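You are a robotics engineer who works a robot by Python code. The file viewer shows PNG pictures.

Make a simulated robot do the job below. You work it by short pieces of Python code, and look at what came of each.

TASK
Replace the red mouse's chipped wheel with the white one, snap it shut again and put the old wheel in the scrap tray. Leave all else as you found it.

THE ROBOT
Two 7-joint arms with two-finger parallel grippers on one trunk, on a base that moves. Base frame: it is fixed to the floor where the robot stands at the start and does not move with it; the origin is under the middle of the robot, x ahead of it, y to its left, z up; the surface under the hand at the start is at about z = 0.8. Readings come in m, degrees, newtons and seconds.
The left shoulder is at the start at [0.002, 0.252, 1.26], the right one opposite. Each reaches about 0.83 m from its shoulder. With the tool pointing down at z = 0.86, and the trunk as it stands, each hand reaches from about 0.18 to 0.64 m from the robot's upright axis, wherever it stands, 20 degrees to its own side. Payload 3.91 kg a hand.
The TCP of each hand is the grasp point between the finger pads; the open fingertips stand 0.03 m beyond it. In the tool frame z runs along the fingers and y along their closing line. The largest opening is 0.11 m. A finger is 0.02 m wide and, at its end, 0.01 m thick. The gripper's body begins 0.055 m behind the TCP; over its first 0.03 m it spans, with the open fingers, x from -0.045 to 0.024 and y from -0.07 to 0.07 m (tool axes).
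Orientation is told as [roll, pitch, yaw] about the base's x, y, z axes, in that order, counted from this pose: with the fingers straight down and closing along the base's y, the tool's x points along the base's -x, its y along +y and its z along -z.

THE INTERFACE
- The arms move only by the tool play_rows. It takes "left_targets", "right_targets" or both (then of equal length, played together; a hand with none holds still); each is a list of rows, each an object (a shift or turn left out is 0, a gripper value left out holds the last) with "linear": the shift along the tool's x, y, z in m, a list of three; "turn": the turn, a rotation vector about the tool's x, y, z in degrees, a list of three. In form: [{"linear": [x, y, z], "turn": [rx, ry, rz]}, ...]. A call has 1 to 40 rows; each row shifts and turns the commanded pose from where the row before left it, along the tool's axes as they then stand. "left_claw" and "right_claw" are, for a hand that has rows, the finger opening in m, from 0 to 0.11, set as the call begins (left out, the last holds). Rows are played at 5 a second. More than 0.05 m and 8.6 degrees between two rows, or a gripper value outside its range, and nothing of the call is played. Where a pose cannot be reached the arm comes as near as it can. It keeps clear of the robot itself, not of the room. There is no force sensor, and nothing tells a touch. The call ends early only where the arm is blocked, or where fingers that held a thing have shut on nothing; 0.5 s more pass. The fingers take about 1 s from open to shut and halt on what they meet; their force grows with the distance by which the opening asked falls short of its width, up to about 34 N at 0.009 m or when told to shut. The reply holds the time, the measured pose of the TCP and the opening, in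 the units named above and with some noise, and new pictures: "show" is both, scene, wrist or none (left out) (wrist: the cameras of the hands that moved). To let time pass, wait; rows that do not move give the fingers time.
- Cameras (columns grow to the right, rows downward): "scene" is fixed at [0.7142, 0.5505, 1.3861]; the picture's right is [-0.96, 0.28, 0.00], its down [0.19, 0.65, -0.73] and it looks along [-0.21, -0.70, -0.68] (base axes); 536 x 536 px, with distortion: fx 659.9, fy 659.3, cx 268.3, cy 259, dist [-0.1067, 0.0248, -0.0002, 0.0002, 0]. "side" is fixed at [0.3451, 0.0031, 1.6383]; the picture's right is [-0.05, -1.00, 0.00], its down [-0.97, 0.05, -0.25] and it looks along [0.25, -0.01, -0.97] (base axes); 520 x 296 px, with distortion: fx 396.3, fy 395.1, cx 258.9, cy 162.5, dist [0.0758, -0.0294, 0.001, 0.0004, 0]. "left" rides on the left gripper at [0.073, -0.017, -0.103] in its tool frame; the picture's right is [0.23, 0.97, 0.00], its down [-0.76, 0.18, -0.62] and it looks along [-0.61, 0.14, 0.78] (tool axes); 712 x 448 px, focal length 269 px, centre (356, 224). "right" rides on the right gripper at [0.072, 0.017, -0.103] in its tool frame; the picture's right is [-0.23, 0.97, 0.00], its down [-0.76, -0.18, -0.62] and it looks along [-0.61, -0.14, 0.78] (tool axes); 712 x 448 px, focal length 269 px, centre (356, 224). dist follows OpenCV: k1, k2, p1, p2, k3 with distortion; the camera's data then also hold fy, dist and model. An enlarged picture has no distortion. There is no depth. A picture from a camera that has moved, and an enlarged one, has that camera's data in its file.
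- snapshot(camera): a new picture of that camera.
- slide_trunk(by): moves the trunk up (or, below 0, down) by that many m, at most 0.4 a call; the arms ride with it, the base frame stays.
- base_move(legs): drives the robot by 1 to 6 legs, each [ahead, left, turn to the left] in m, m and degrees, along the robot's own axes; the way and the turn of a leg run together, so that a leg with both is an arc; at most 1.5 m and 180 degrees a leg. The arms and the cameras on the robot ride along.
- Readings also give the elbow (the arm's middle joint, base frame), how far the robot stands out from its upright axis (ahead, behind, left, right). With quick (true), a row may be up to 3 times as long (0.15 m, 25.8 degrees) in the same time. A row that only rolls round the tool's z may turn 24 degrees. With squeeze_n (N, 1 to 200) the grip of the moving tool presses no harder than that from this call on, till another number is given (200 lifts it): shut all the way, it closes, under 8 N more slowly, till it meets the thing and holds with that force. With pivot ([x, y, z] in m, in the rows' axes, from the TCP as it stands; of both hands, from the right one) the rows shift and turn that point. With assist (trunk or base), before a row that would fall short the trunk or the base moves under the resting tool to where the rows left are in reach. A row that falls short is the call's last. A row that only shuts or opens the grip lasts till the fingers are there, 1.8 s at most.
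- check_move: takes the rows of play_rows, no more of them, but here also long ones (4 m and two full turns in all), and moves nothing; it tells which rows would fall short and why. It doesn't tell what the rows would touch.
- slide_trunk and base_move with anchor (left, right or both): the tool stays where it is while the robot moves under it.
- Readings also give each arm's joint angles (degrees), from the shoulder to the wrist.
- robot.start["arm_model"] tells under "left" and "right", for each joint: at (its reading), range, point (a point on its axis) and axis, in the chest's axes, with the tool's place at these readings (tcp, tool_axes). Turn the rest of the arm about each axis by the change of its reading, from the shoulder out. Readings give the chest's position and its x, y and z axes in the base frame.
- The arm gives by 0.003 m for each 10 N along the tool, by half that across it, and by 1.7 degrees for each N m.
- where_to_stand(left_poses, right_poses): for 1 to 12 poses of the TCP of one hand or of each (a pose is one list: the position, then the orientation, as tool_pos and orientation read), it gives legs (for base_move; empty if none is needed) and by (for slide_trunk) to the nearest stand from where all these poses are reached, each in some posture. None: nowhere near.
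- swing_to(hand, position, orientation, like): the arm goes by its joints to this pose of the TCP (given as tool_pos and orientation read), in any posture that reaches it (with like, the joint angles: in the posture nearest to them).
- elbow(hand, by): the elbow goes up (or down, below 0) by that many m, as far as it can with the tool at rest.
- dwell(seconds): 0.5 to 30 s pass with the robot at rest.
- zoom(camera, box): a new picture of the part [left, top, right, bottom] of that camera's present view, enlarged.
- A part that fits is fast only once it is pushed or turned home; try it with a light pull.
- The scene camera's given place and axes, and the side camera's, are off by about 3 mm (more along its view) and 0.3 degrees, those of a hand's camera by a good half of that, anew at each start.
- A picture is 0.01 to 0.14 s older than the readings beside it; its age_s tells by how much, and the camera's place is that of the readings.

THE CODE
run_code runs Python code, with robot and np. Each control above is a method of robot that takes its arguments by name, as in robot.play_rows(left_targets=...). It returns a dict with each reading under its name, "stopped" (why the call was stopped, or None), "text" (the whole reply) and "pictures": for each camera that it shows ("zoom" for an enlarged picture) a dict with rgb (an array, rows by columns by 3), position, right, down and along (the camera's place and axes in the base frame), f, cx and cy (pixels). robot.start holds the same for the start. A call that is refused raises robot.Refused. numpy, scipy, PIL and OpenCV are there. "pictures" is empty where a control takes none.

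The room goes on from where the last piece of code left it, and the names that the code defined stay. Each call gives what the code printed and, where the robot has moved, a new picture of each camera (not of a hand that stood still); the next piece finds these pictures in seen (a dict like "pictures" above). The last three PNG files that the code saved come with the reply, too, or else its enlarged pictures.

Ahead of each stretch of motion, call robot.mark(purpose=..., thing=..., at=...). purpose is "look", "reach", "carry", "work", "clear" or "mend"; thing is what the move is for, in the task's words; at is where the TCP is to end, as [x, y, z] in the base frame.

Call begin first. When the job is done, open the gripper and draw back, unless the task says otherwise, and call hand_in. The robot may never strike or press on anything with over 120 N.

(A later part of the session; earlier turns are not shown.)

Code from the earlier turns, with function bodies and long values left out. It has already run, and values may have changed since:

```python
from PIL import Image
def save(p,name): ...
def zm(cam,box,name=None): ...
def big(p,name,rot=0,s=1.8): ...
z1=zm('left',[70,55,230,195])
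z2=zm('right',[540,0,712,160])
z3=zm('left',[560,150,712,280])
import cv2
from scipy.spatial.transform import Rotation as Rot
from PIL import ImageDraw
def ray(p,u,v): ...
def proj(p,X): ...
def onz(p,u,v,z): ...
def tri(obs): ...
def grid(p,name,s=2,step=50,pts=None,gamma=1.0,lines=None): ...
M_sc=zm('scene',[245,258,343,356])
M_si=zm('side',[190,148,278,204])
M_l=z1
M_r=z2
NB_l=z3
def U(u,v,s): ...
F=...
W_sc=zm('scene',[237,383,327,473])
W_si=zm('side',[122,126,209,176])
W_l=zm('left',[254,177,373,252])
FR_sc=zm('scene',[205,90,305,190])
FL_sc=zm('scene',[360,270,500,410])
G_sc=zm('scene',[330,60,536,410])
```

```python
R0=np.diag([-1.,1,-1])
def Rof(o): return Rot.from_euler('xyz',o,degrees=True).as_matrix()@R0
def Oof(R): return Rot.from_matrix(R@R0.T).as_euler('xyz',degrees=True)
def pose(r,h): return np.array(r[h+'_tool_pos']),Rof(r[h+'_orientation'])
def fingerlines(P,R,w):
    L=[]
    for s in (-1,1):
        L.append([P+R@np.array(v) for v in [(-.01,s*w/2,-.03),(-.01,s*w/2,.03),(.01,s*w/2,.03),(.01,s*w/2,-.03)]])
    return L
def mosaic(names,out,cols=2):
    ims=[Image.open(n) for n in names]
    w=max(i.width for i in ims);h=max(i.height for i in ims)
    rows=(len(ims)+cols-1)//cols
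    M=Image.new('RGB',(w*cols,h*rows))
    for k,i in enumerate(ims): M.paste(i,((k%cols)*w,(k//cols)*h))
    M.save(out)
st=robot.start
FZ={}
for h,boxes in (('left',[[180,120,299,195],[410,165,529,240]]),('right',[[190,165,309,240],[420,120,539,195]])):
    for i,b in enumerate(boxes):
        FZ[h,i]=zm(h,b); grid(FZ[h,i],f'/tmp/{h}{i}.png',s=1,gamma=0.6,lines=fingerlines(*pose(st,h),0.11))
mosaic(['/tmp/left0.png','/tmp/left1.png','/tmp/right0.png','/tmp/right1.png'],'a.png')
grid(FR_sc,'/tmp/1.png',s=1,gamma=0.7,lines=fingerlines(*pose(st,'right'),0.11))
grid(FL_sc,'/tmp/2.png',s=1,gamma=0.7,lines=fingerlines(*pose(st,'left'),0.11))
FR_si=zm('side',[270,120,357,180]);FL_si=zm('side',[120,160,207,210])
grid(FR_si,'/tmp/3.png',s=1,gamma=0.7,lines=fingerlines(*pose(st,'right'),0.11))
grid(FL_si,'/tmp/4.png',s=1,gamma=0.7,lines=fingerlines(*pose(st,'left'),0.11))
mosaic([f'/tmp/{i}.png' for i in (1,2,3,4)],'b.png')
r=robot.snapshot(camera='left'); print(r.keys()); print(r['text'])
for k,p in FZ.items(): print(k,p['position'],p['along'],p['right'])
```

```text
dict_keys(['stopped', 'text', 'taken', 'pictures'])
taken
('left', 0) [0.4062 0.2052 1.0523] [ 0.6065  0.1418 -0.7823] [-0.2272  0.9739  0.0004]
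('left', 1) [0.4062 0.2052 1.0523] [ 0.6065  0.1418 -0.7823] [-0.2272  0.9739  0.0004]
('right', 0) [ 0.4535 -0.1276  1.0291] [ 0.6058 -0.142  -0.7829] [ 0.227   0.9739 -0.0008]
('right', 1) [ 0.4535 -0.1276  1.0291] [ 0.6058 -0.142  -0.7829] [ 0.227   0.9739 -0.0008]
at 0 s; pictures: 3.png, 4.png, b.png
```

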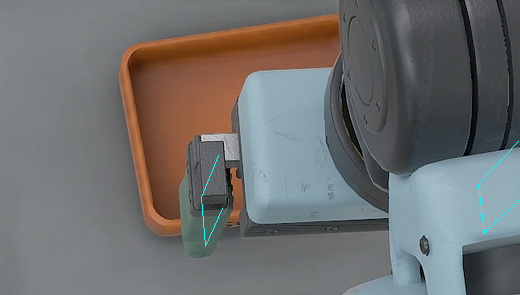

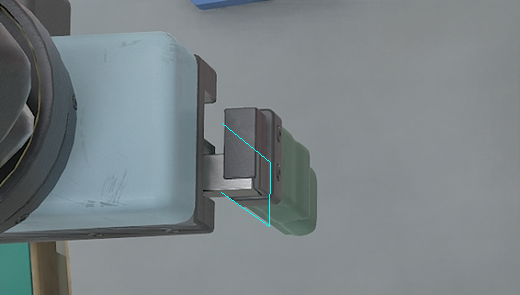

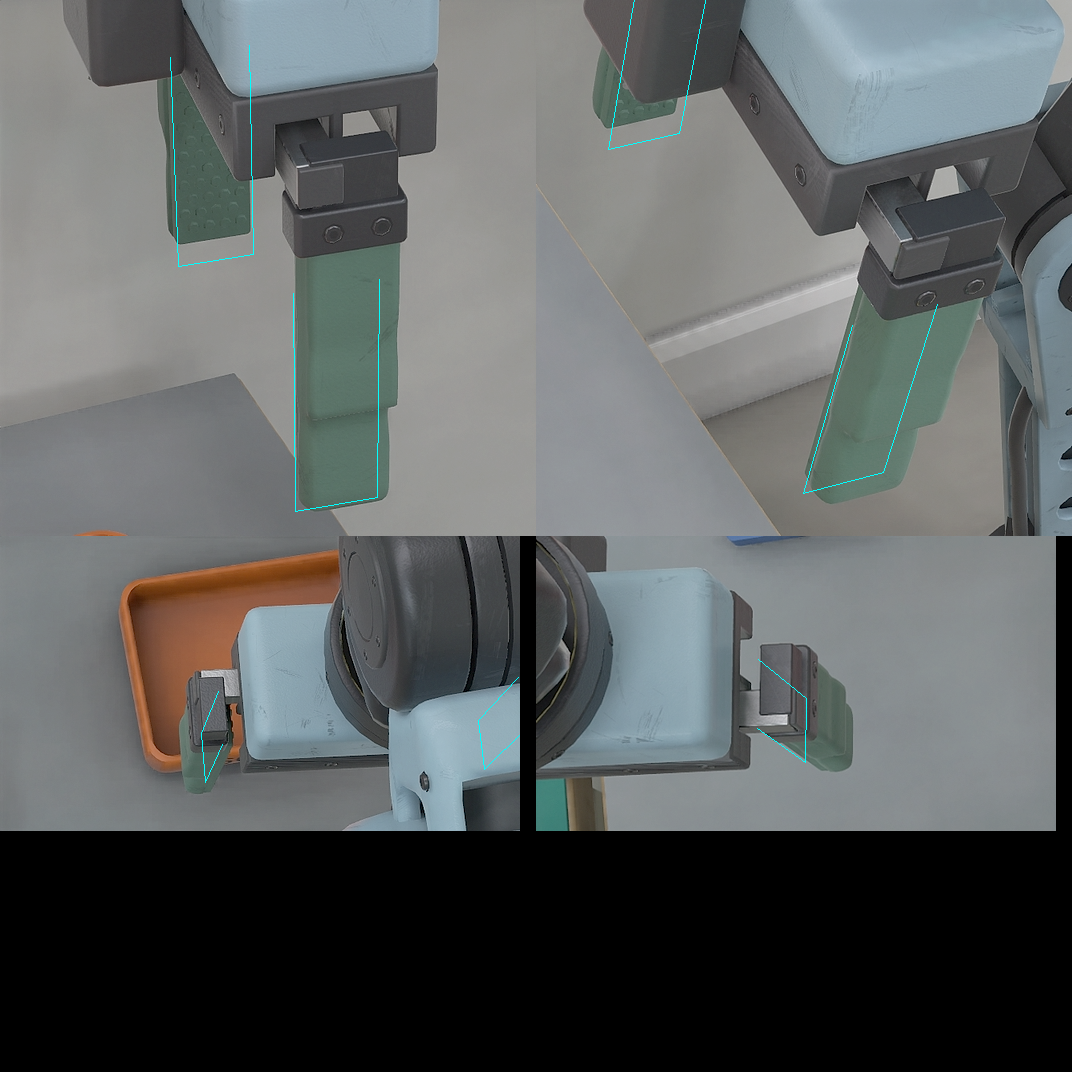

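```python
def render(p,s=2,pts=None,gamma=1.0,lines=None,crop=None):
    a=np.asarray(p['rgb']).astype(np.float32)/255
    im=Image.fromarray((255*a**gamma).astype(np.uint8))
    im=im.resize((int(im.width*s),int(im.height*s)),Image.LANCZOS)
    d=ImageDraw.Draw(im)
    if pts is not None:
        for X in pts:
            u,v=(proj(p,X)+0.5)*s-0.5
            d.ellipse([u-2,v-2,u+2,v+2],outline=(0,255,0))
    if lines is not None:
        for L in lines:
            q=(proj(p,np.array(L))+0.5)*s
            d.line([tuple(x) for x in q],fill=(0,255,255),width=1)
    return im
def mos(ims,out,cols=2):
    w=max(i.width for i in ims);h=max(i.height for i in ims)
    rows=(len(ims)+cols-1)//cols
    M=Image.new('RGB',(w*cols,h*rows))
    for k,i in enumerate(ims): M.paste(i,((k%cols)*w,(k//cols)*h))
    M.save(out)
mos([render(FZ[k],1,gamma=.6,lines=fingerlines(*pose(st,k[0]),0.11)) for k in FZ],'a.png')
T_r=zm('right',[180,100,480,260]); render(T_r,1.5,gamma=.7).save('b.png')
T_sc=zm('scene',[150,145,280,275]); render(T_sc,2,gamma=.7).save('c.png')
```

```text
at 0 s; pictures: a.png, b.png, c.png
```

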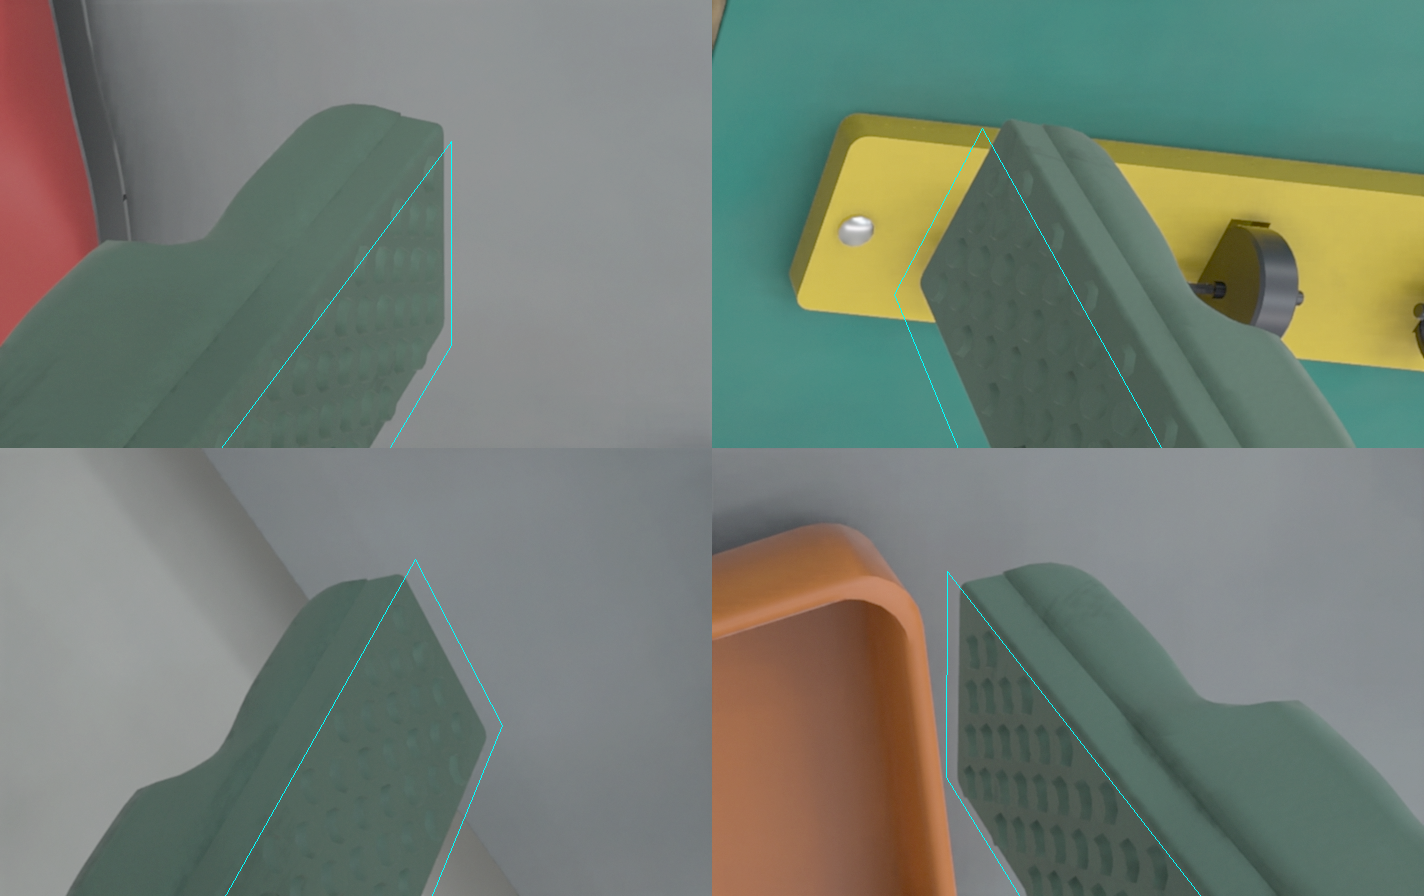

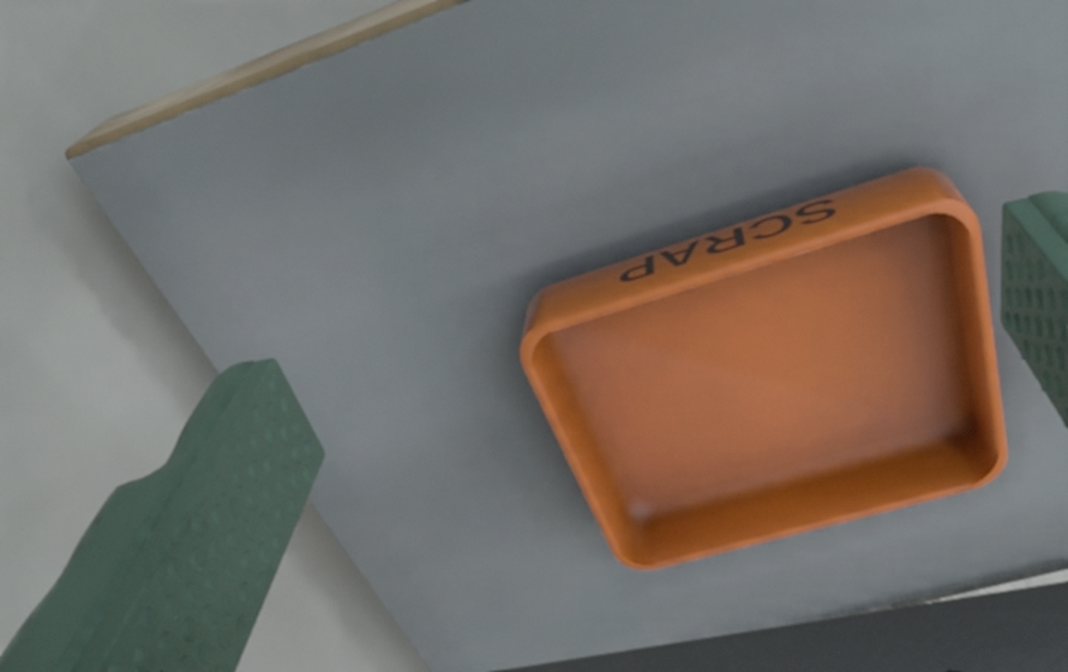

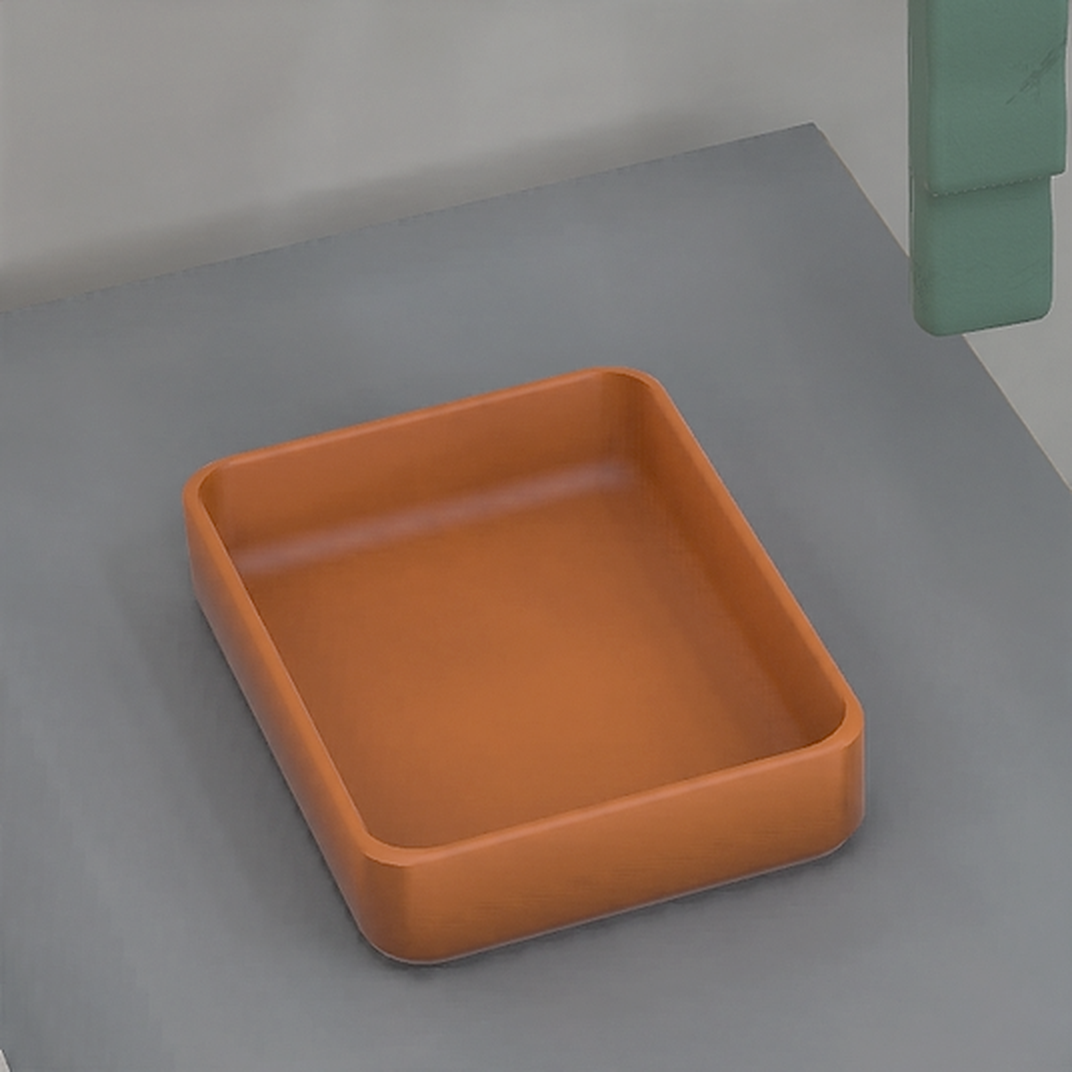

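```python
B_sc=zm('scene',[190,440,280,530]); C_sc=zm('scene',[400,405,490,495])
B_l=zm('left',[280,215,399,290]); C_l=zm('left',[360,45,479,120])
B_si=zm('side',[100,100,187,150]); D_si=zm('side',[290,70,377,120]); D_sc=zm('scene',[85,175,175,265])
mos([render(p,1,gamma=.7) for p in (B_sc,C_sc,B_l,C_l)],'a.png')
mos([render(p,1,gamma=.7) for p in (B_si,D_si,D_sc)],'b.png')
```

```text
at 0 s; pictures: a.png, b.png
```

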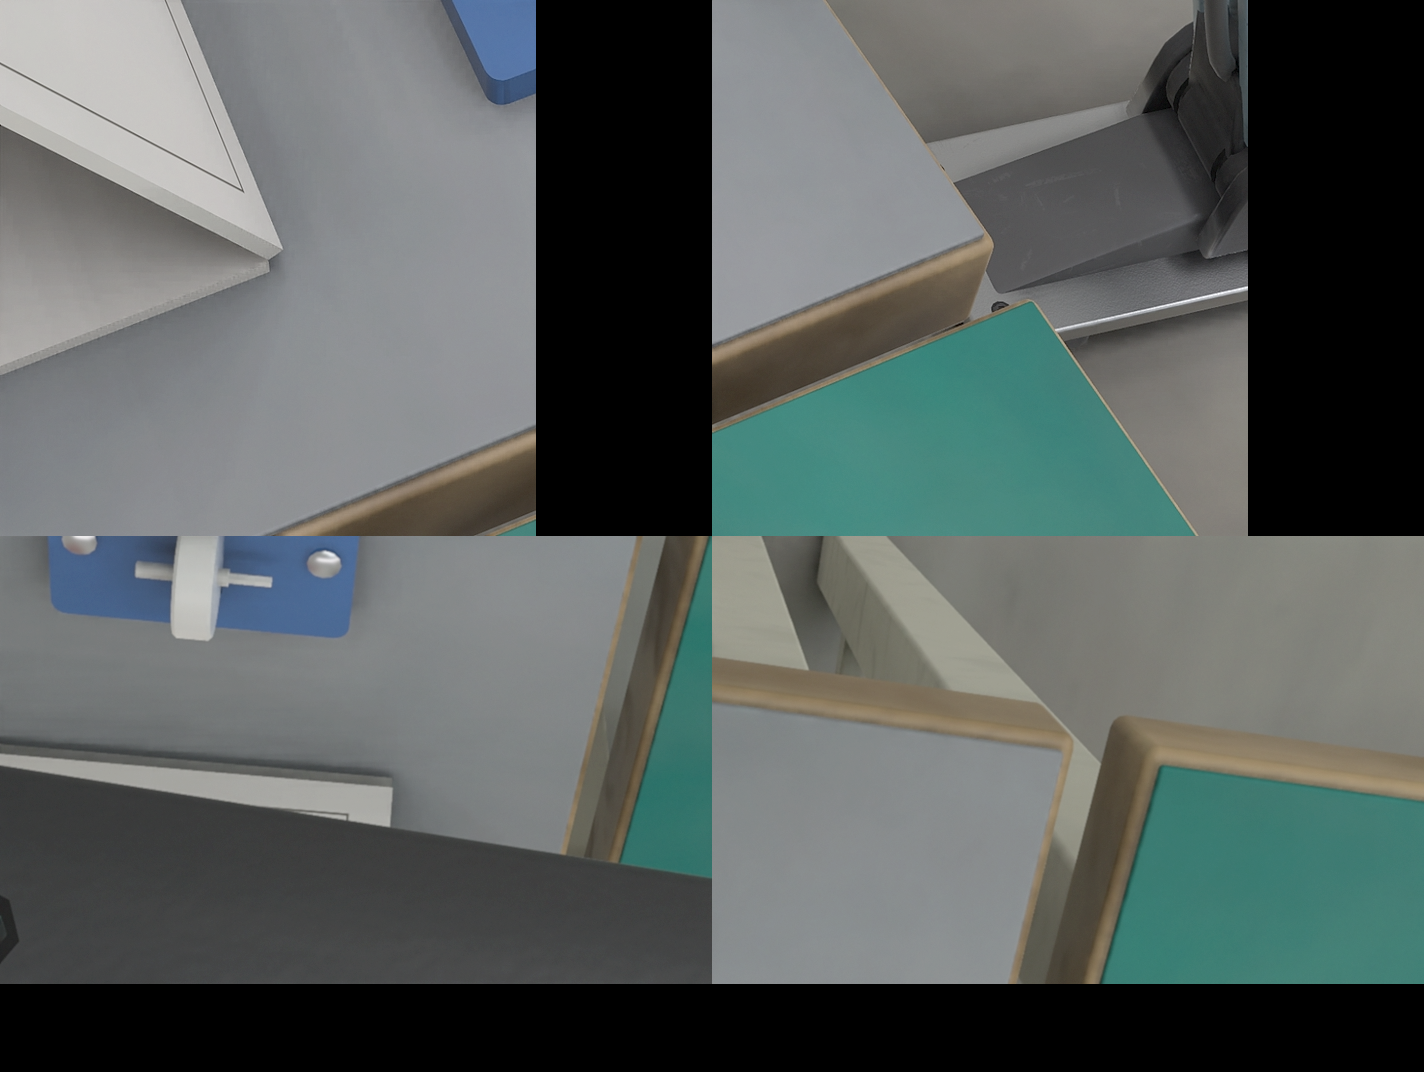

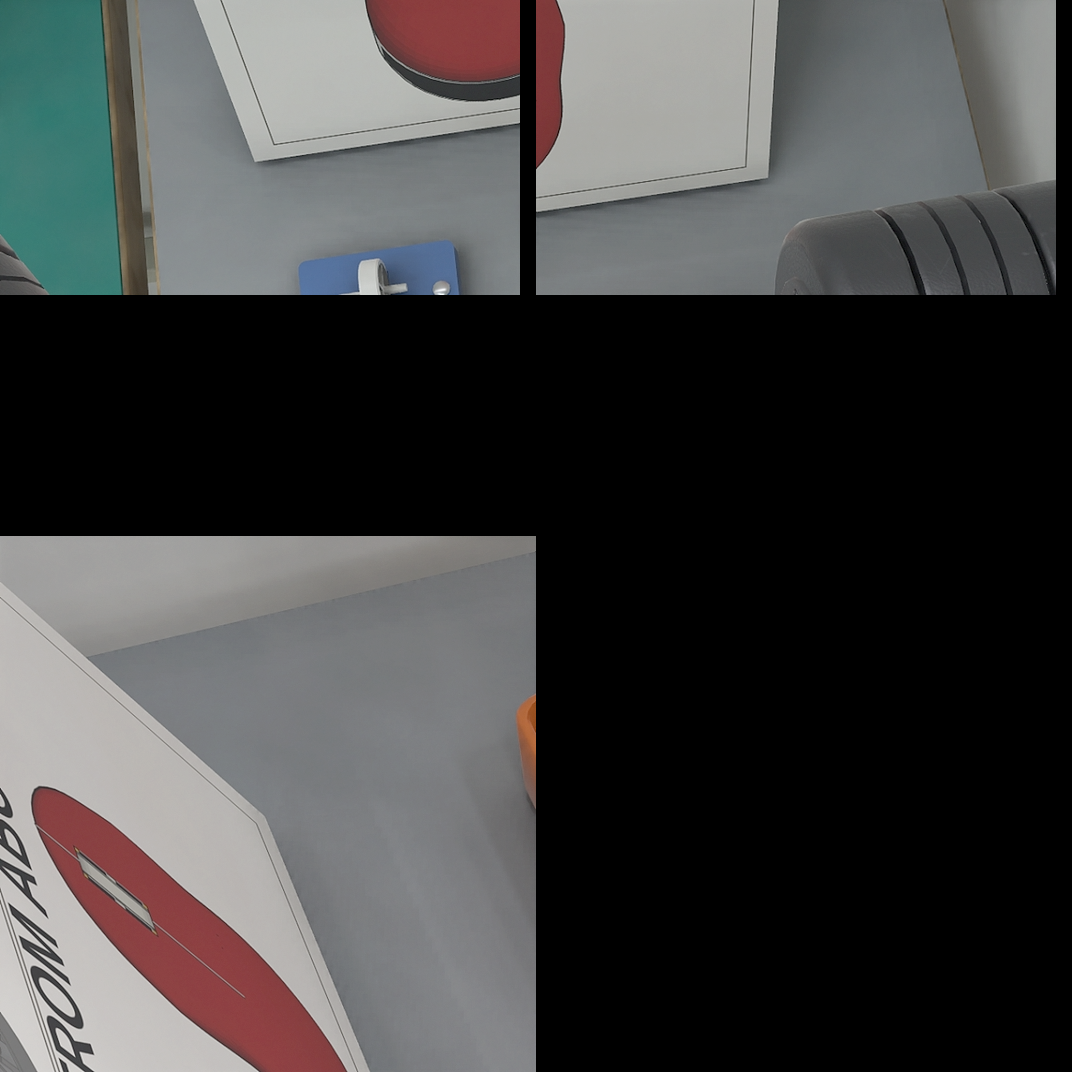

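```python
from scipy.optimize import least_squares
CAMS=['scene','side','left','right']
def camname(p):
    if 'cam' in p: return p['cam']
    raise KeyError
for p in (M_sc,W_sc,FR_sc,FL_sc,T_sc,B_sc,C_sc,D_sc,G_sc): p['cam']='scene'
for p in (M_si,W_si,B_si,D_si,FR_si,FL_si): p['cam']='side'
for p in (M_l,W_l,B_l,C_l,NB_l,FZ['left',0],FZ['left',1]): p['cam']='left'
for p in (M_r,T_r,FZ['right',0],FZ['right',1]): p['cam']='right'
def zm(cam,box):
    p=robot.zoom(camera=cam,box=[float(b) for b in box])['pictures']['zoom']; p=dict(p); p['cam']=cam; return p
CAL={c:np.zeros(6) for c in CAMS}
def cor(p,cal=None):
    c=(cal or CAL)[p['cam']]
    Rc=np.stack([p['right'],p['down'],p['along']],1)
    u,_,vt=np.linalg.svd(Rc);Rc=u@vt
    Rn=Rc@Rot.from_rotvec(c[3:]).as_matrix()
    q=dict(p);q['position']=np.array(p['position'])+Rc@c[:3];q['right'],q['down'],q['along']=Rn.T
    return q
F.update({
'tab_R':[(T_r,*U(68,158,1.5)),(T_sc,*U(813,122,2))],
'tab_L':[(C_sc,983-712,235),(C_l,1062-712,751-536)],
'grn':[(C_sc,1032-712,302),(C_l,1160-712,765-536)],
'brdL':[(B_sc,283,248),(B_l,393,787-536),(B_si,255,161)],
'brdLi':[(B_sc,243.5,191),(B_l,348,815-536),(B_si,273,144)],
'brdR':[(D_sc,262,813-536),(D_si,768-536,178)],
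'brdRi':[(D_sc,257,824-536),(D_si,746-536,167)],
'scrR':[(W_sc,*U(404,279,2)),(W_si,*U(627,271,2)),(W_l,*U(352,347,1.5))],
'scrL':[(W_sc,*U(615,704,2)),(W_si,*U(380,308,2)),(W_l,*U(719,383,1.5))],
'hex':[(W_sc,*U(563,577,2)),(W_si,*U(421,288,2)),(W_l,*U(640,410,1.5))],
})
# finger corners: (pic,u,v,hand,reading,sx,sy)
FG=[(FZ['left',0],443,124,'left',st,1,-1),(FZ['left',0],445,327,'left',st,-1,-1),(FZ['left',1],294,119,'left',st,1,1),(FZ['left',1],207,282,'left',st,-1,1),
(FZ['right',0],403,125,'right',st,1,-1),(FZ['right',0],488,287,'right',st,-1,-1),(FZ['right',1],249,135,'right',st,1,1),(FZ['right',1],246,335,'right',st,-1,1),
(FR_sc,*U(355,490,2),'right',st,-1,-1),(FR_sc,*U(501,467,2),'right',st,1,-1),(FL_sc,*U(139,258,2),'left',st,-1,-1),(FL_sc,*U(277,228,2),'left',st,1,-1)]
def bundle(verbose=True):
    global CAL,PT,FP
    names=list(F); X0=np.array([tri(F[k])[0] for k in names])
    def unpack(x):
        return {c:x[6*i:6*i+6] for i,c in enumerate(CAMS)},x[24:27],x[27:].reshape(-1,3)
    def err(p,X,u,v):
        dist=(X-p['position'])@p['along']
        return (proj(p,X)-[u,v])/p['f']*dist
    def res(x,rep=False):
        cal,fp,X=unpack(x);r=[]
        for k,Xk in zip(names,X):
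            for p,u,v in F[k]:
                e=err(cor(p,cal),Xk,u,v); r+=list(e/0.0003)
                if rep and np.abs(e).max()>0.0004: print(k,p['cam'],e*1000)
        for p,u,v,h,rd,sx,sy in FG:
            P,R=pose(rd,h);Xk=P+R@np.array([sx*(0.01+fp[0]),sy*(rd[h+'_gripper_width']/2+fp[1]),0.03+fp[2]])
            e=err(cor(p,cal),Xk,u,v); r+=list(e/0.0003)
            if rep and np.abs(e).max()>0.0004: print('fing',h,p['cam'],e*1000)
        for c in CAMS:
            k=1 if c in('scene','side') else 0.55
            r+=list(cal[c][:3]/(k*np.array([.002,.002,.004])))+list(cal[c][3:]/(k*np.radians(.25)))
        r+=list(fp/np.array([.0005,.001,.001]))
        return np.array(r)
    s=least_squares(res,np.r_[np.zeros(27),X0.ravel()],x_scale=0.001)
    CAL,FP,X=unpack(s.x);PT=dict(zip(names,X))
    if verbose:
        res(s.x,True);print('cost',s.cost,'FP',FP*1000)
        for c in CAMS: print(c,CAL[c][:3]*1000,np.degrees(CAL[c][3:]))
        for k in PT: print(k,PT[k])
bundle()
```

```text
cost 12.692293214245566 FP [-0.2789  0.9033 -0.3642]
scene [ 0.0172  2.1747 -1.3428] [-0.1871  0.0335 -0.0233]
side [-1.0734 -0.441  -4.0099] [ 0.229  -0.1177 -0.0563]
left [-1.1282  0.993   1.4091] [-0.0926  0.0716 -0.0108]
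right [ 0.1006 -0.8851  0.7445] [ 0.0033  0.0203 -0.1707]
groove_end [0.5203 0.0508 0.8349]
slot_RL [0.5499 0.0588 0.8291]
slot_RR [0.5509 0.0492 0.8291]
slot_FL [0.5725 0.0614 0.8232]
slot_FR [0.5734 0.0518 0.8233]
tab_R [ 0.5012 -0.2765  0.7988]
tab_L [0.4422 0.2668 0.7996]
grn [0.4405 0.281  0.7999]
brdL [0.6554 0.2488 0.8063]
brdLi [0.6597 0.2403 0.8124]
brdR [ 0.7011 -0.169   0.8062]
brdRi [ 0.7034 -0.1597  0.8111]
scrR [0.6007 0.1774 0.8097]
scrL [0.5958 0.2232 0.8098]
hex [0.5975 0.214  0.8159]
at 0 s; pictures: none, as the robot has not moved
```

```python
yaw=np.radians(6.25)
RM=Rot.from_euler('z',yaw).as_matrix()
OM=np.array([PT['groove_end'][0],PT['groove_end'][1],0.8])
def m2w(m): return OM+np.asarray(m,float)/1000@RM.T
def w2m(w): return (np.asarray(w,float)-OM)@RM*1000
for k in PT: print(k,w2m(PT[k]).round(1))
def rect(p,z,ur=(-55,75),vr=(-45,45),res=8,gamma=.7,gridmm=10):
    q=cor(p)
    us=np.arange(ur[1],ur[0],-1/res);vs=np.arange(vr[1],vr[0],-1/res)
    V,Uu=np.meshgrid(vs,us)
    W=m2w(np.stack([Uu,V,np.full_like(V,z)],-1))
    uv=proj(q,W).astype(np.float32)
    a=cv2.remap(np.asarray(p['rgb']).astype(np.uint8),uv[...,0],uv[...,1],cv2.INTER_CUBIC)
    im=Image.fromarray((255*(a/255.)**gamma).astype(np.uint8));d=ImageDraw.Draw(im,'RGBA')
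    if gridmm:
        for u in range(int(np.ceil(ur[0]/gridmm))*gridmm,int(ur[1])+1,gridmm):
            y=(ur[1]-u)*res;d.line([(0,y),(im.width,y)],fill=(0,255,255,70));d.text((2,y),str(u),fill=(255,255,0))
        for v in range(int(np.ceil(vr[0]/gridmm))*gridmm,int(vr[1])+1,gridmm):
            x=(vr[1]-v)*res;d.line([(x,0),(x,im.height)],fill=(0,255,255,70));d.text((x+2,2),str(v),fill=(255,255,0))
    return im
def redmask(p):
    a=np.asarray(p['rgb']).astype(int)
    m=((a[...,0]-np.maximum(a[...,1],a[...,2]))>22)&(a[...,1]-a[...,2]<15)
    n,lab,stt,_=cv2.connectedComponentsWithStats(m.astype(np.uint8))
    k=1+np.argmax(stt[1:,4]);m=(lab==k).astype(np.uint8)
    c=max(cv2.findContours(m,cv2.RETR_EXTERNAL,cv2.CHAIN_APPROX_NONE)[0],key=len)[:,0]
    cv2.fillPoly(m,[c],1)
    return m,c
cs={p['cam']:redmask(p)[1] for p in (M_sc,M_si,M_l,M_r)}
import matplotlib
```

```text
groove_end [ 0.   0.  34.9]
slot_RL [30.3  4.7 29.1]
slot_RR [30.2 -4.9 29.1]
slot_FL [53.   4.8 23.2]
slot_FR [52.9 -4.8 23.3]
tab_R [ -54.6 -323.3   -1.2]
tab_L [-54.2 223.2  -0.4]
grn [-54.3 237.5  -0.1]
brdL [155.8 182.1   6.3]
brdLi [159.2 173.2  12.4]
brdR [ 155.8 -238.2    6.2]
brdRi [ 159.  -229.2   11.1]
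scrR [ 93.7 117.1   9.7]
scrL [ 93.8 163.1   9.8]
hex [ 94.5 153.8  15.9]
Traceback (most recent call last):
  File "code12", line 31, in <module>
    import matplotlib
ModuleNotFoundError: No module named 'matplotlib'
at 0 s; pictures: none, as the robot has not moved
```

```python
pics={'scene':M_sc,'side':M_si,'left':M_l,'right':M_r}
def outline(cam,z):
    q=cor(pics[cam]); return w2m(np.array([onz(q,u,v,0.8+z/1000) for u,v in cs[cam]]))
def ext(o,u,sgn):
    s=o[np.abs(o[:,0]-u)<0.6]
    return sgn*np.max(sgn*s[:,1]) if len(s) else np.nan
zs=np.arange(4,30,1.)
O={(c,z):outline(c,z) for c in pics for z in zs}
print('u range',[ (z,O['side',z][:,0].min().round(1),O['side',z][:,0].max().round(1)) for z in (10,15,20)])
for u in range(-35,65,5):
    out=[u]
    for cam,sg in (('scene',1),('left',1),('right',-1)):
        d=np.array([ext(O[cam,z],u,sg)-ext(O['side',z],u,sg) for z in zs])
        if np.all(np.isnan(d)): out+=[None];continue
        i=np.nanargmin(np.abs(d)); out+=[(cam,zs[i],round(ext(O['side',zs[i]],u,sg),1))]
    print(out)
mos([rect(M_si,15,res=6),rect(M_sc,15,res=6,gamma=.5),rect(M_r,15,res=6,gamma=.5)],'a.png',3)
mos([rect(M_l,2,res=6,gamma=.5),rect(M_sc,2,res=6,gamma=.5),rect(M_r,2,res=6,gamma=.5)],'b.png',3)
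```

```text
u range [(10, np.float64(-38.3), np.float64(67.5)), (15, np.float64(-39.1), np.float64(66.0)), (20, np.float64(-40.0), np.float64(64.5))]
[-35, ('scene', np.float64(16.0), np.float64(14.0)), ('left', np.float64(12.0), np.float64(13.4)), ('right', np.float64(13.0), np.float64(-13.4))]
[-30, ('scene', np.float64(12.0), np.float64(19.6)), ('left', np.float64(12.0), np.float64(19.6)), ('right', np.float64(12.0), np.float64(-18.5))]
[-25, ('scene', np.float64(12.0), np.float64(23.5)), ('left', np.float64(13.0), np.float64(23.7)), ('right', np.float64(13.0), np.float64(-23.0))]
[-20, ('scene', np.float64(13.0), np.float64(26.7)), ('left', np.float64(13.0), np.float64(26.7)), ('right', np.float64(13.0), np.float64(-26.2))]
[-15, ('scene', np.float64(13.0), np.float64(28.5)), ('left', np.float64(13.0), np.float64(28.5)), ('right', np.float64(13.0), np.float64(-27.7))]
[-10, ('scene', np.float64(14.0), np.float64(29.8)), ('left', np.float64(14.0), np.float64(29.8)), ('right', np.float64(13.0), np.float64(-28.9))]
[-5, ('scene', np.float64(14.0), np.float64(30.4)), ('left', np.float64(14.0), np.float64(30.4)), ('right', np.float64(13.0), np.float64(-29.7))]
[0, ('scene', np.float64(14.0), np.float64(30.5)), ('left', np.float64(14.0), np.float64(30.5)), ('right', np.float64(14.0), np.float64(-29.6))]
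[5, ('scene', np.float64(14.0), np.float64(30.3)), ('left', np.float64(15.0), np.float64(30.2)), ('right', np.float64(14.0), np.float64(-29.5))]
[10, ('scene', np.float64(15.0), np.float64(30.0)), ('left', np.float64(15.0), np.float64(30.0)), ('right', np.float64(14.0), np.float64(-29.4))]
[15, ('scene', np.float64(16.0), np.float64(30.4)), ('left', np.float64(16.0), np.float64(30.4)), ('right', np.float64(15.0), np.float64(-29.9))]
[20, ('scene', np.float64(17.0), np.float64(31.0)), ('left', np.float64(17.0), np.float64(31.0)), ('right', np.float64(17.0), np.float64(-30.5))]
[25, ('scene', np.float64(18.0), np.float64(31.4)), ('left', np.float64(18.0), np.float64(31.4)), ('right', np.float64(18.0), np.float64(-31.0))]
[30, ('scene', np.float64(19.0), np.float64(31.5)), ('left', np.float64(20.0), np.float64(31.7)), ('right', np.float64(19.0), np.float64(-31.3))]
[35, ('scene', np.float64(19.0), np.float64(31.2)), ('left', np.float64(29.0), np.float64(29.8)), ('right', np.float64(19.0), np.float64(-30.9))]
[40, ('scene', np.float64(18.0), np.float64(30.3)), ('left', np.float64(29.0), np.float64(28.3)), ('right', np.float64(18.0), np.float64(-29.8))]
[45, ('scene', np.float64(16.0), np.float64(28.6)), ('left', np.float64(29.0), np.float64(26.5)), ('right', np.float64(16.0), np.float64(-28.4))]
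[50, ('scene', np.float64(14.0), np.float64(26.9)), ('left', np.float64(29.0), np.float64(23.8)), ('right', np.float64(14.0), np.float64(-26.6))]
[55, ('scene', np.float64(12.0), np.float64(24.8)), ('left', np.float64(29.0), np.float64(19.5)), ('right', np.float64(14.0), np.float64(-23.6))]
[60, ('scene', np.float64(11.0), np.float64(20.5)), ('left', np.float64(25.0), np.float64(14.3)), ('right', np.float64(18.0), np.float64(-17.4))]
at 0 s; pictures: a.png, b.png
```

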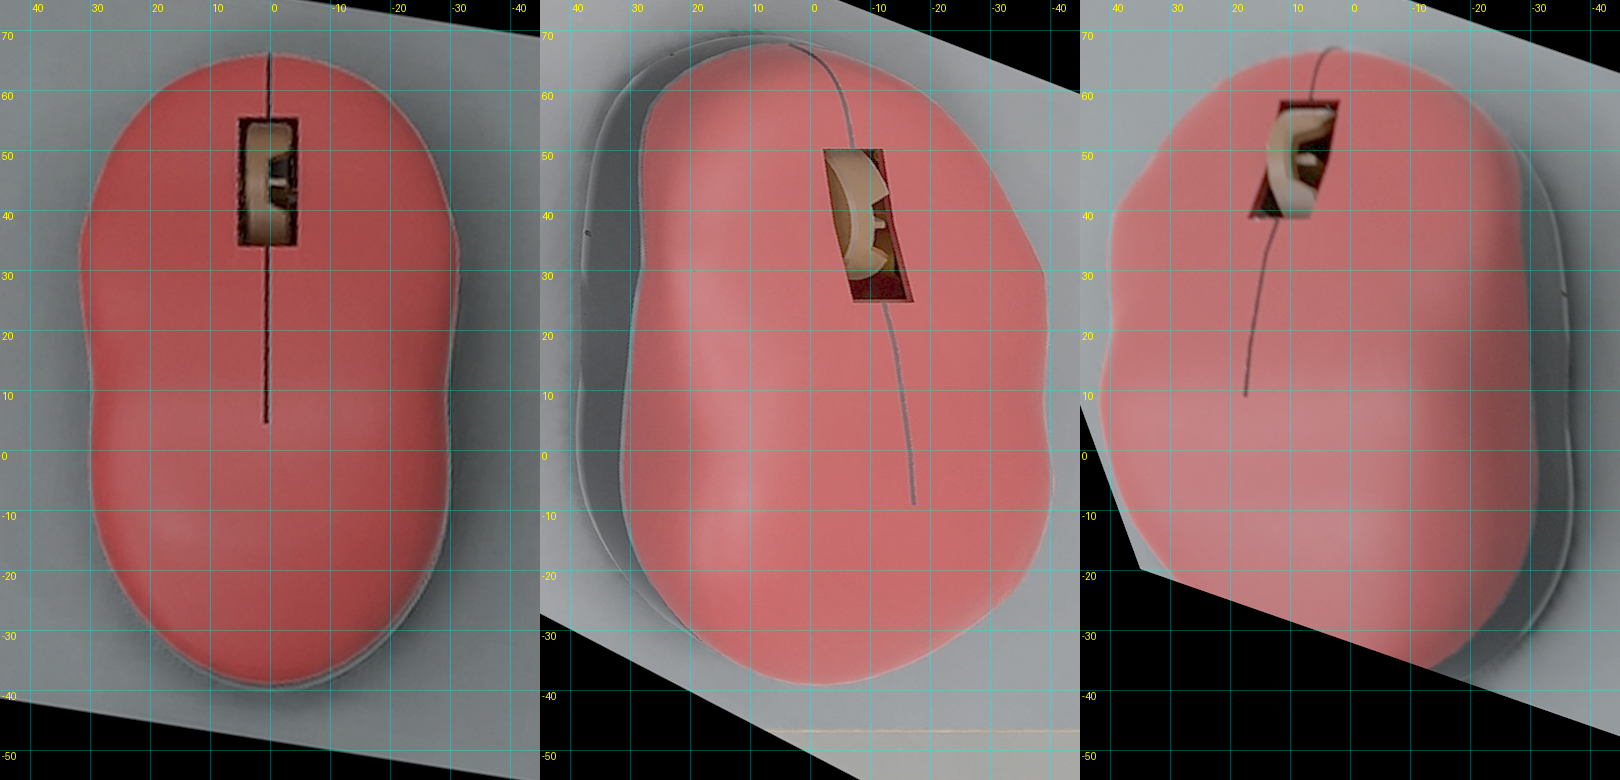

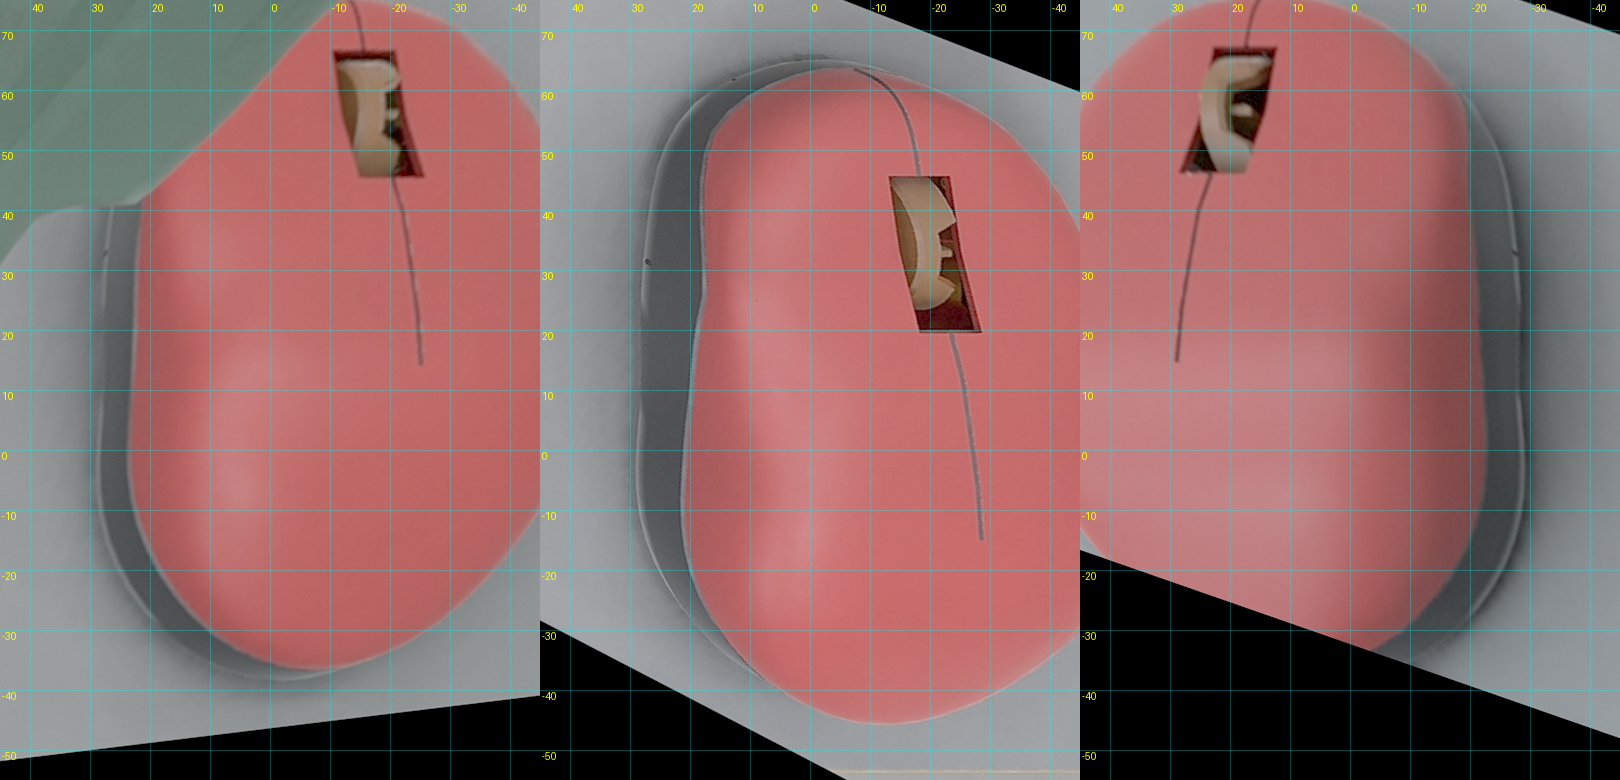

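```python
AM=st['arm_model']
def fk(h,q,chest=None,full=False):
    m=AM[h];R=np.eye(3);t=np.zeros(3);pts=[]
    for i in range(7):
        p=np.array(m['point'][i]);a=np.array(m['axis'][i]);a=a/np.linalg.norm(a)
        pts.append(R@p+t)
        Ri=Rot.from_rotvec(a*np.radians(q[i]-m['at'][i])).as_matrix()
        t=t+R@(p-Ri@p);R=R@Ri
    P=R@np.array(m['tcp'])+t;Rt=R@np.array(m['tool_axes']).T
    cp,cR=chest
    if full: return cp+cR@P,cR@Rt,[cp+cR@p for p in pts]
    return cp+cR@P,cR@Rt
def chest_of(r): return np.array(r['chest position']),np.array(r['chest axes']).T
for h in('left','right'):
    P,R=fk(h,st[h+'_joint angles'],chest_of(st));print(P,Oof(R))
def ik(h,P,R,q0,chest,w=1e-5):
    rg=np.array(AM[h]['range']);q0=np.clip(q0,rg[:,0]+1,rg[:,1]-1)
    def f(q):
        p,r=fk(h,q,chest);return np.r_[p-P,0.2*Rot.from_matrix(r@R.T).as_rotvec(),w*(q-q0)]
    s=least_squares(f,q0,bounds=(rg[:,0],rg[:,1]));return s.x,np.linalg.norm(s.fun[:6])
uM,vM,zM=RM.T
RH=np.stack([zM,-vM,uM],1)   # holder, camera on top
RH2=np.stack([-zM,vM,uM],1)
print(Oof(RH),Oof(RH2))
q=cor(T_sc)
tray=np.array([onz(q,*U(u,v,2),0.822) for u,v in [(175,470),(645,358),(875,735),(385,875)]]);print(tray,tray.mean(0),w2m(tray))
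q=cor(T_r);print(np.array([onz(q,*U(u,v,1.5),0.822) for u,v in [(512,335),(975,190),(1008,480),(628,575)]]))
LP=[list(m2w([0,0,45.5]))+[0,0,6.25],list(m2w([27,0,63]))+[0,0,6.25],list(m2w([27,0,63]))+[0,0,-83.75],[0.57,-0.11,0.86,0,0,6.25],[0.599,0.2,0.846,0,0,6.25],[0.599,0.2,0.846,0,0,-83.75]]
RP=[list(m2w([-18,0,18]))+list(Oof(RH))]
LP=[[float(x) for x in p] for p in LP];RP=[[float(x) for x in p] for p in RP]
print(robot.where_to_stand(left_poses=LP,right_poses=RP*len(LP))['text'])
print(robot.where_to_stand(right_poses=RP)['text'])
print(robot.where_to_stand(left_poses=LP)['text'])
```

```text
[0.4794 0.2234 0.9494] [0.0828 0.0584 0.1674]
[ 0.525  -0.1438  0.9257] [-0.0265  0.0206 -0.037 ]
solution.py:74: UserWarning: Gimbal lock detected. Setting third angle to zero since it is not possible to uniquely determine all angles.
[173.75  90.     0.  ] [  6.25 -90.     0.  ]
[[ 0.6398 -0.1754  0.822 ]
 [ 0.5563 -0.1834  0.822 ]
 [ 0.5451 -0.0763  0.822 ]
 [ 0.6269 -0.0659  0.822 ]] [ 0.592  -0.1252  0.822 ] [[  94.1704 -237.8707   22.    ]
 [  10.2944 -236.72     22.    ]
 [  10.822  -129.0872   22.    ]
 [  93.198  -127.6259   22.    ]]
[[ 0.5587 -0.1809  0.822 ]
 [ 0.547  -0.0712  0.822 ]
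 [ 0.6314 -0.0628  0.822 ]
 [ 0.6429 -0.1713  0.822 ]]
legs: [[0.075, 0.0, 0.0], [0.0, 0.0, -15.0]]
by: -0.1
legs: []
by: -0.1
legs: [[0.075, 0.0, 0.0], [0.0, 0.0, -15.0]]
by: -0.1
at 0 s; pictures: scene, side
```

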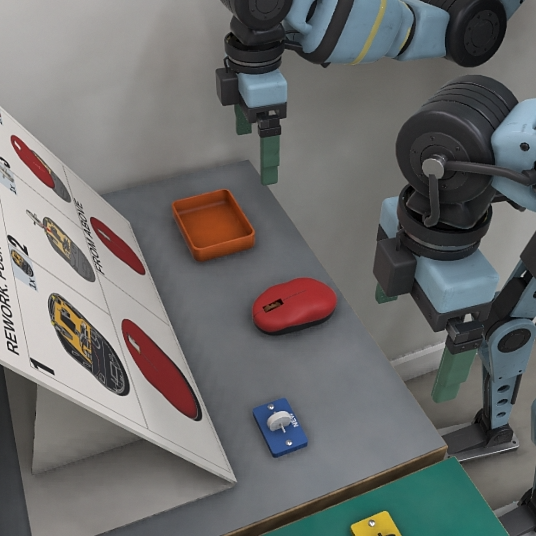

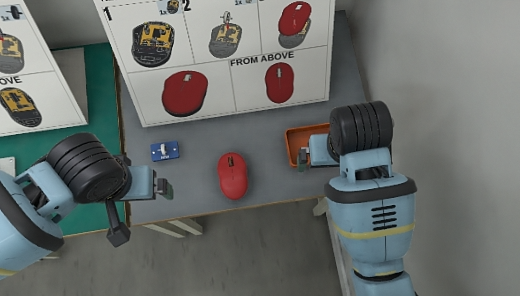

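```python
import warnings; warnings.filterwarnings('ignore')
rng=np.random.default_rng(0)
def sols(h,P,R,chest,n=25):
    rg=np.array(AM[h]['range']);out=[]
    for i in range(n):
        q0=np.array(st[h+'_joint angles']) if i==0 else rng.uniform(rg[:,0],rg[:,1])
        q,e=ik(h,np.array(P),R,q0,chest,1e-6)
        if e<5e-4: out.append((np.min(np.minimum(q-rg[:,0],rg[:,1]-q)),q))
    return sorted(out,key=lambda a:-a[0])
cp,cR=chest_of(st)
for dx,dz in ((0,-0.12),(0,-0.18),(0.05,-0.12),(0.08,-0.12)):
    ch=(cp+[dx,0,dz],cR);print('stand',dx,dz)
    for p in LP:
        s=sols('left',p[:3],Rof(p[3:]),ch,4)
        print('  L',np.round(p,2),(round(s[0][0]),s[0][1].round()) if s else None)
    for R in (RH,RH2):
        s=sols('right',RP[0][:3],R,ch,10)
        for m,q in s[:3]: print('  R',round(m),q.round(),fk('right',q,ch,True)[2][3].round(2))
        print()
```

```text
stand 0 -0.12
  L [0.52 0.05 0.85 0.   0.   6.25] (30, array([ 84.,  11., -88.,  67.,  78., -85.,  63.]))
  L [0.55 0.05 0.86 0.   0.   6.25] (29, array([ 86.,   8., -87.,  59.,  80., -86.,  57.]))
  L [  0.55   0.05   0.86   0.     0.   -83.75] (30, array([ 87.,   8., -89.,  59.,  82., -85., -33.]))
  L [ 0.57 -0.11  0.86  0.    0.    6.25] None
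  L [0.6  0.2  0.85 0.   0.   6.25] (32, array([ 85.,  18., -86.,  48.,  81., -83.,  37.]))
  L [  0.6    0.2    0.85   0.     0.   -83.75] (33, array([ 86.,  18., -88.,  48.,  83., -82., -53.]))
  R 29 [ 46.   6. -83.  80. 127.  69.  99.] [ 0.21 -0.26  0.88]
  R 17 [ 21.  -6. -47.  80. 101.  41.  84.] [ 0.1  -0.2   0.83]
  R 1 [  9. -22. -24.  80.  75.  20.  86.] [ 0.04 -0.11  0.84]

  R 26 [  66.    3. -111.   80.  -32.  -84.  115.] [ 0.28 -0.24  0.96]
  R 25 [ 31.   2. -63.  80. -67. -54.  89.] [ 0.15 -0.23  0.84]
  R 23 [ 29.   0. -59.  80. 110.  51. -92.] [ 0.14 -0.23  0.84]

stand 0 -0.18
  L [0.52 0.05 0.85 0.   0.   6.25] (34, array([ 100.,   11., -104.,   70.,  -82.,   78., -116.]))
  L [0.55 0.05 0.86 0.   0.   6.25] (32, array([ 101.,    9., -103.,   61.,  -80.,   81., -122.]))
  L [  0.55   0.05   0.86   0.     0.   -83.75] (30, array([ 106.,    7., -114.,   61.,  110.,  -75.,  -34.]))
  L [ 0.57 -0.11  0.86  0.    0.    6.25] None
  L [0.6  0.2  0.85 0.   0.   6.25] (30, array([ 94.,  20., -93.,  52.,  90., -85.,  39.]))
  L [  0.6    0.2    0.85   0.     0.   -83.75] (27, array([ 91.,  20., -86.,  52.,  84., -88., -52.]))
  R 32 [ 57.   9. -91.  90. -40. -78. -84.] [ 0.26 -0.27  0.87]
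  R 31 [ 48.   8. -80.  90. 132.  71.  89.] [ 0.23 -0.27  0.83]
  R 30 [ 44.   7. -74.  90. -51. -67. -95.] [ 0.21 -0.26  0.82]

  R 29 [  71.    7. -107.   90.  -29.  -86.  108.] [ 0.3  -0.26  0.92]
  R 25 [ 32.   2. -60.  90. -59. -57.  77.] [ 0.16 -0.24  0.79]
  R 22 [ 28.  -1. -54.  90. -63. -51.  73.] [ 0.14 -0.22  0.78]

stand 0.05 -0.12
  L [0.52 0.05 0.85 0.   0.   6.25] (29, array([ 83.,  17., -88.,  83.,  77., -86.,  72.]))
  L [0.55 0.05 0.86 0.   0.   6.25] (28, array([ 85.,  15., -87.,  76.,  79., -87.,  68.]))
  L [  0.55   0.05   0.86   0.     0.   -83.75] (30, array([ 87.,  15., -90.,  76.,  82., -85., -22.]))
  L [ 0.57 -0.11  0.86  0.    0.    6.25] (0, array([ 87., -23., -90.,  24.,  83., -83.,  54.]))
  L [0.6  0.2  0.85 0.   0.   6.25] (31, array([ 84.,  28., -86.,  70.,  80., -84.,  48.]))
  L [  0.6    0.2    0.85   0.     0.   -83.75] (35, array([  98.,   26., -112.,   70.,   99.,  -70.,  -42.]))
  R 29 [  56.    7. -103.   89.  -43.  -86.  -75.] [ 0.3  -0.26  0.92]
  R 26 [  60.    6. -108.   89.  -38.  -89.  -71.] [ 0.32 -0.26  0.93]
  R 12 [   7.  -11.  -40.   88.  -89.  -33. -100.] [ 0.08 -0.17  0.82]

  R 28 [ 28.   5. -67.  88. 112.  60. -93.] [ 0.18 -0.25  0.83]
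  R 27 [ 27.   4. -67.  89. -68. -60.  87.] [ 0.18 -0.25  0.83]
  R 8 [  4. -15. -35.  89. -95. -28.  80.] [ 0.06 -0.15  0.82]

stand 0.08 -0.12
  L [0.52 0.05 0.85 0.   0.   6.25] (28, array([ 82.,  19., -88.,  90.,  76., -87.,  78.]))
  L [0.55 0.05 0.86 0.   0.   6.25] (27, array([ 84.,  18., -87.,  85.,  78., -88.,  73.]))
  L [  0.55   0.05   0.86   0.     0.   -83.75] (30, array([ 87.,  18., -91.,  85.,  81., -85., -16.]))
  L [ 0.57 -0.11  0.86  0.    0.    6.25] (8, array([ 85., -15., -88.,  45.,  78., -86.,  66.]))
  L [0.6  0.2  0.85 0.   0.   6.25] (31, array([ 83.,  32., -87.,  80.,  80., -84.,  54.]))
  L [  0.6    0.2    0.85   0.     0.   -83.75] (33, array([ 86.,  32., -90.,  80.,  82., -82., -36.]))
  R 32 [ 37.   9. -83.  93. -60. -75. -88.] [ 0.25 -0.27  0.85]
  R 13 [  3. -10. -42.  93.  89.  35.  79.] [ 0.08 -0.18  0.82]
  R 9 [  82.   -9. -138.   93.   -9. -106.  -46.] [ 0.39 -0.18  1.03]

  R 32 [ 44.   9. -92.  93. -54. -81.  96.] [ 0.28 -0.27  0.87]
  R 31 [ 33.   8. -79.  93. -63. -71.  90.] [ 0.23 -0.27  0.84]
  R 31 [ 47.   9. -96.  93. -51. -84.  98.] [ 0.3  -0.27  0.88]
at 0 s; pictures: none, as the robot has not moved
```

```python
def fl(a): return [float(x) for x in a]
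robot.mark(purpose='reach',thing='red mouse',at=fl(m2w([1,0,46.5])))
rd=robot.slide_trunk(by=-0.12,anchor='both')
print(rd['text'])
```

```text
t: 0.9
left_tool_pos: [0.4792, 0.2227, 0.95]
left_orientation: [0.0, -0.1, 0.0]
left_gripper_width: 0.1101
left_joint angles: [84.1, 41.1, -87.2, 93.8, 77.8, -83.4, 53.2]
left_elbow: [0.2748, 0.4478, 1.1794]
right_tool_pos: [0.5258, -0.1431, 0.9261]
right_orientation: [0.1, -0.1, 0.0]
right_gripper_width: 0.1098
right_joint angles: [47.7, -11.8, -3.4, 75.9, -7.9, -114.7, 6.7]
right_elbow: [0.2328, -0.1831, 1.0145]
right hand out of reach, approached as far as the arm can: row 1
trunk travel left (down, up): [-0.504, 0.01]
robot x, y, heading: [0.0012, 0.0004, -0.2]
stands out: [0.57, 0.28, 0.517, 0.317]
chest position: [-0.008, 0.0002, 1.2554]
chest axes: [[0.986, 0.0, -0.1666], [0.0, 1.0, 0.0001], [0.1666, -0.0001, 0.986]]
at 1 s; pictures: scene, side
```

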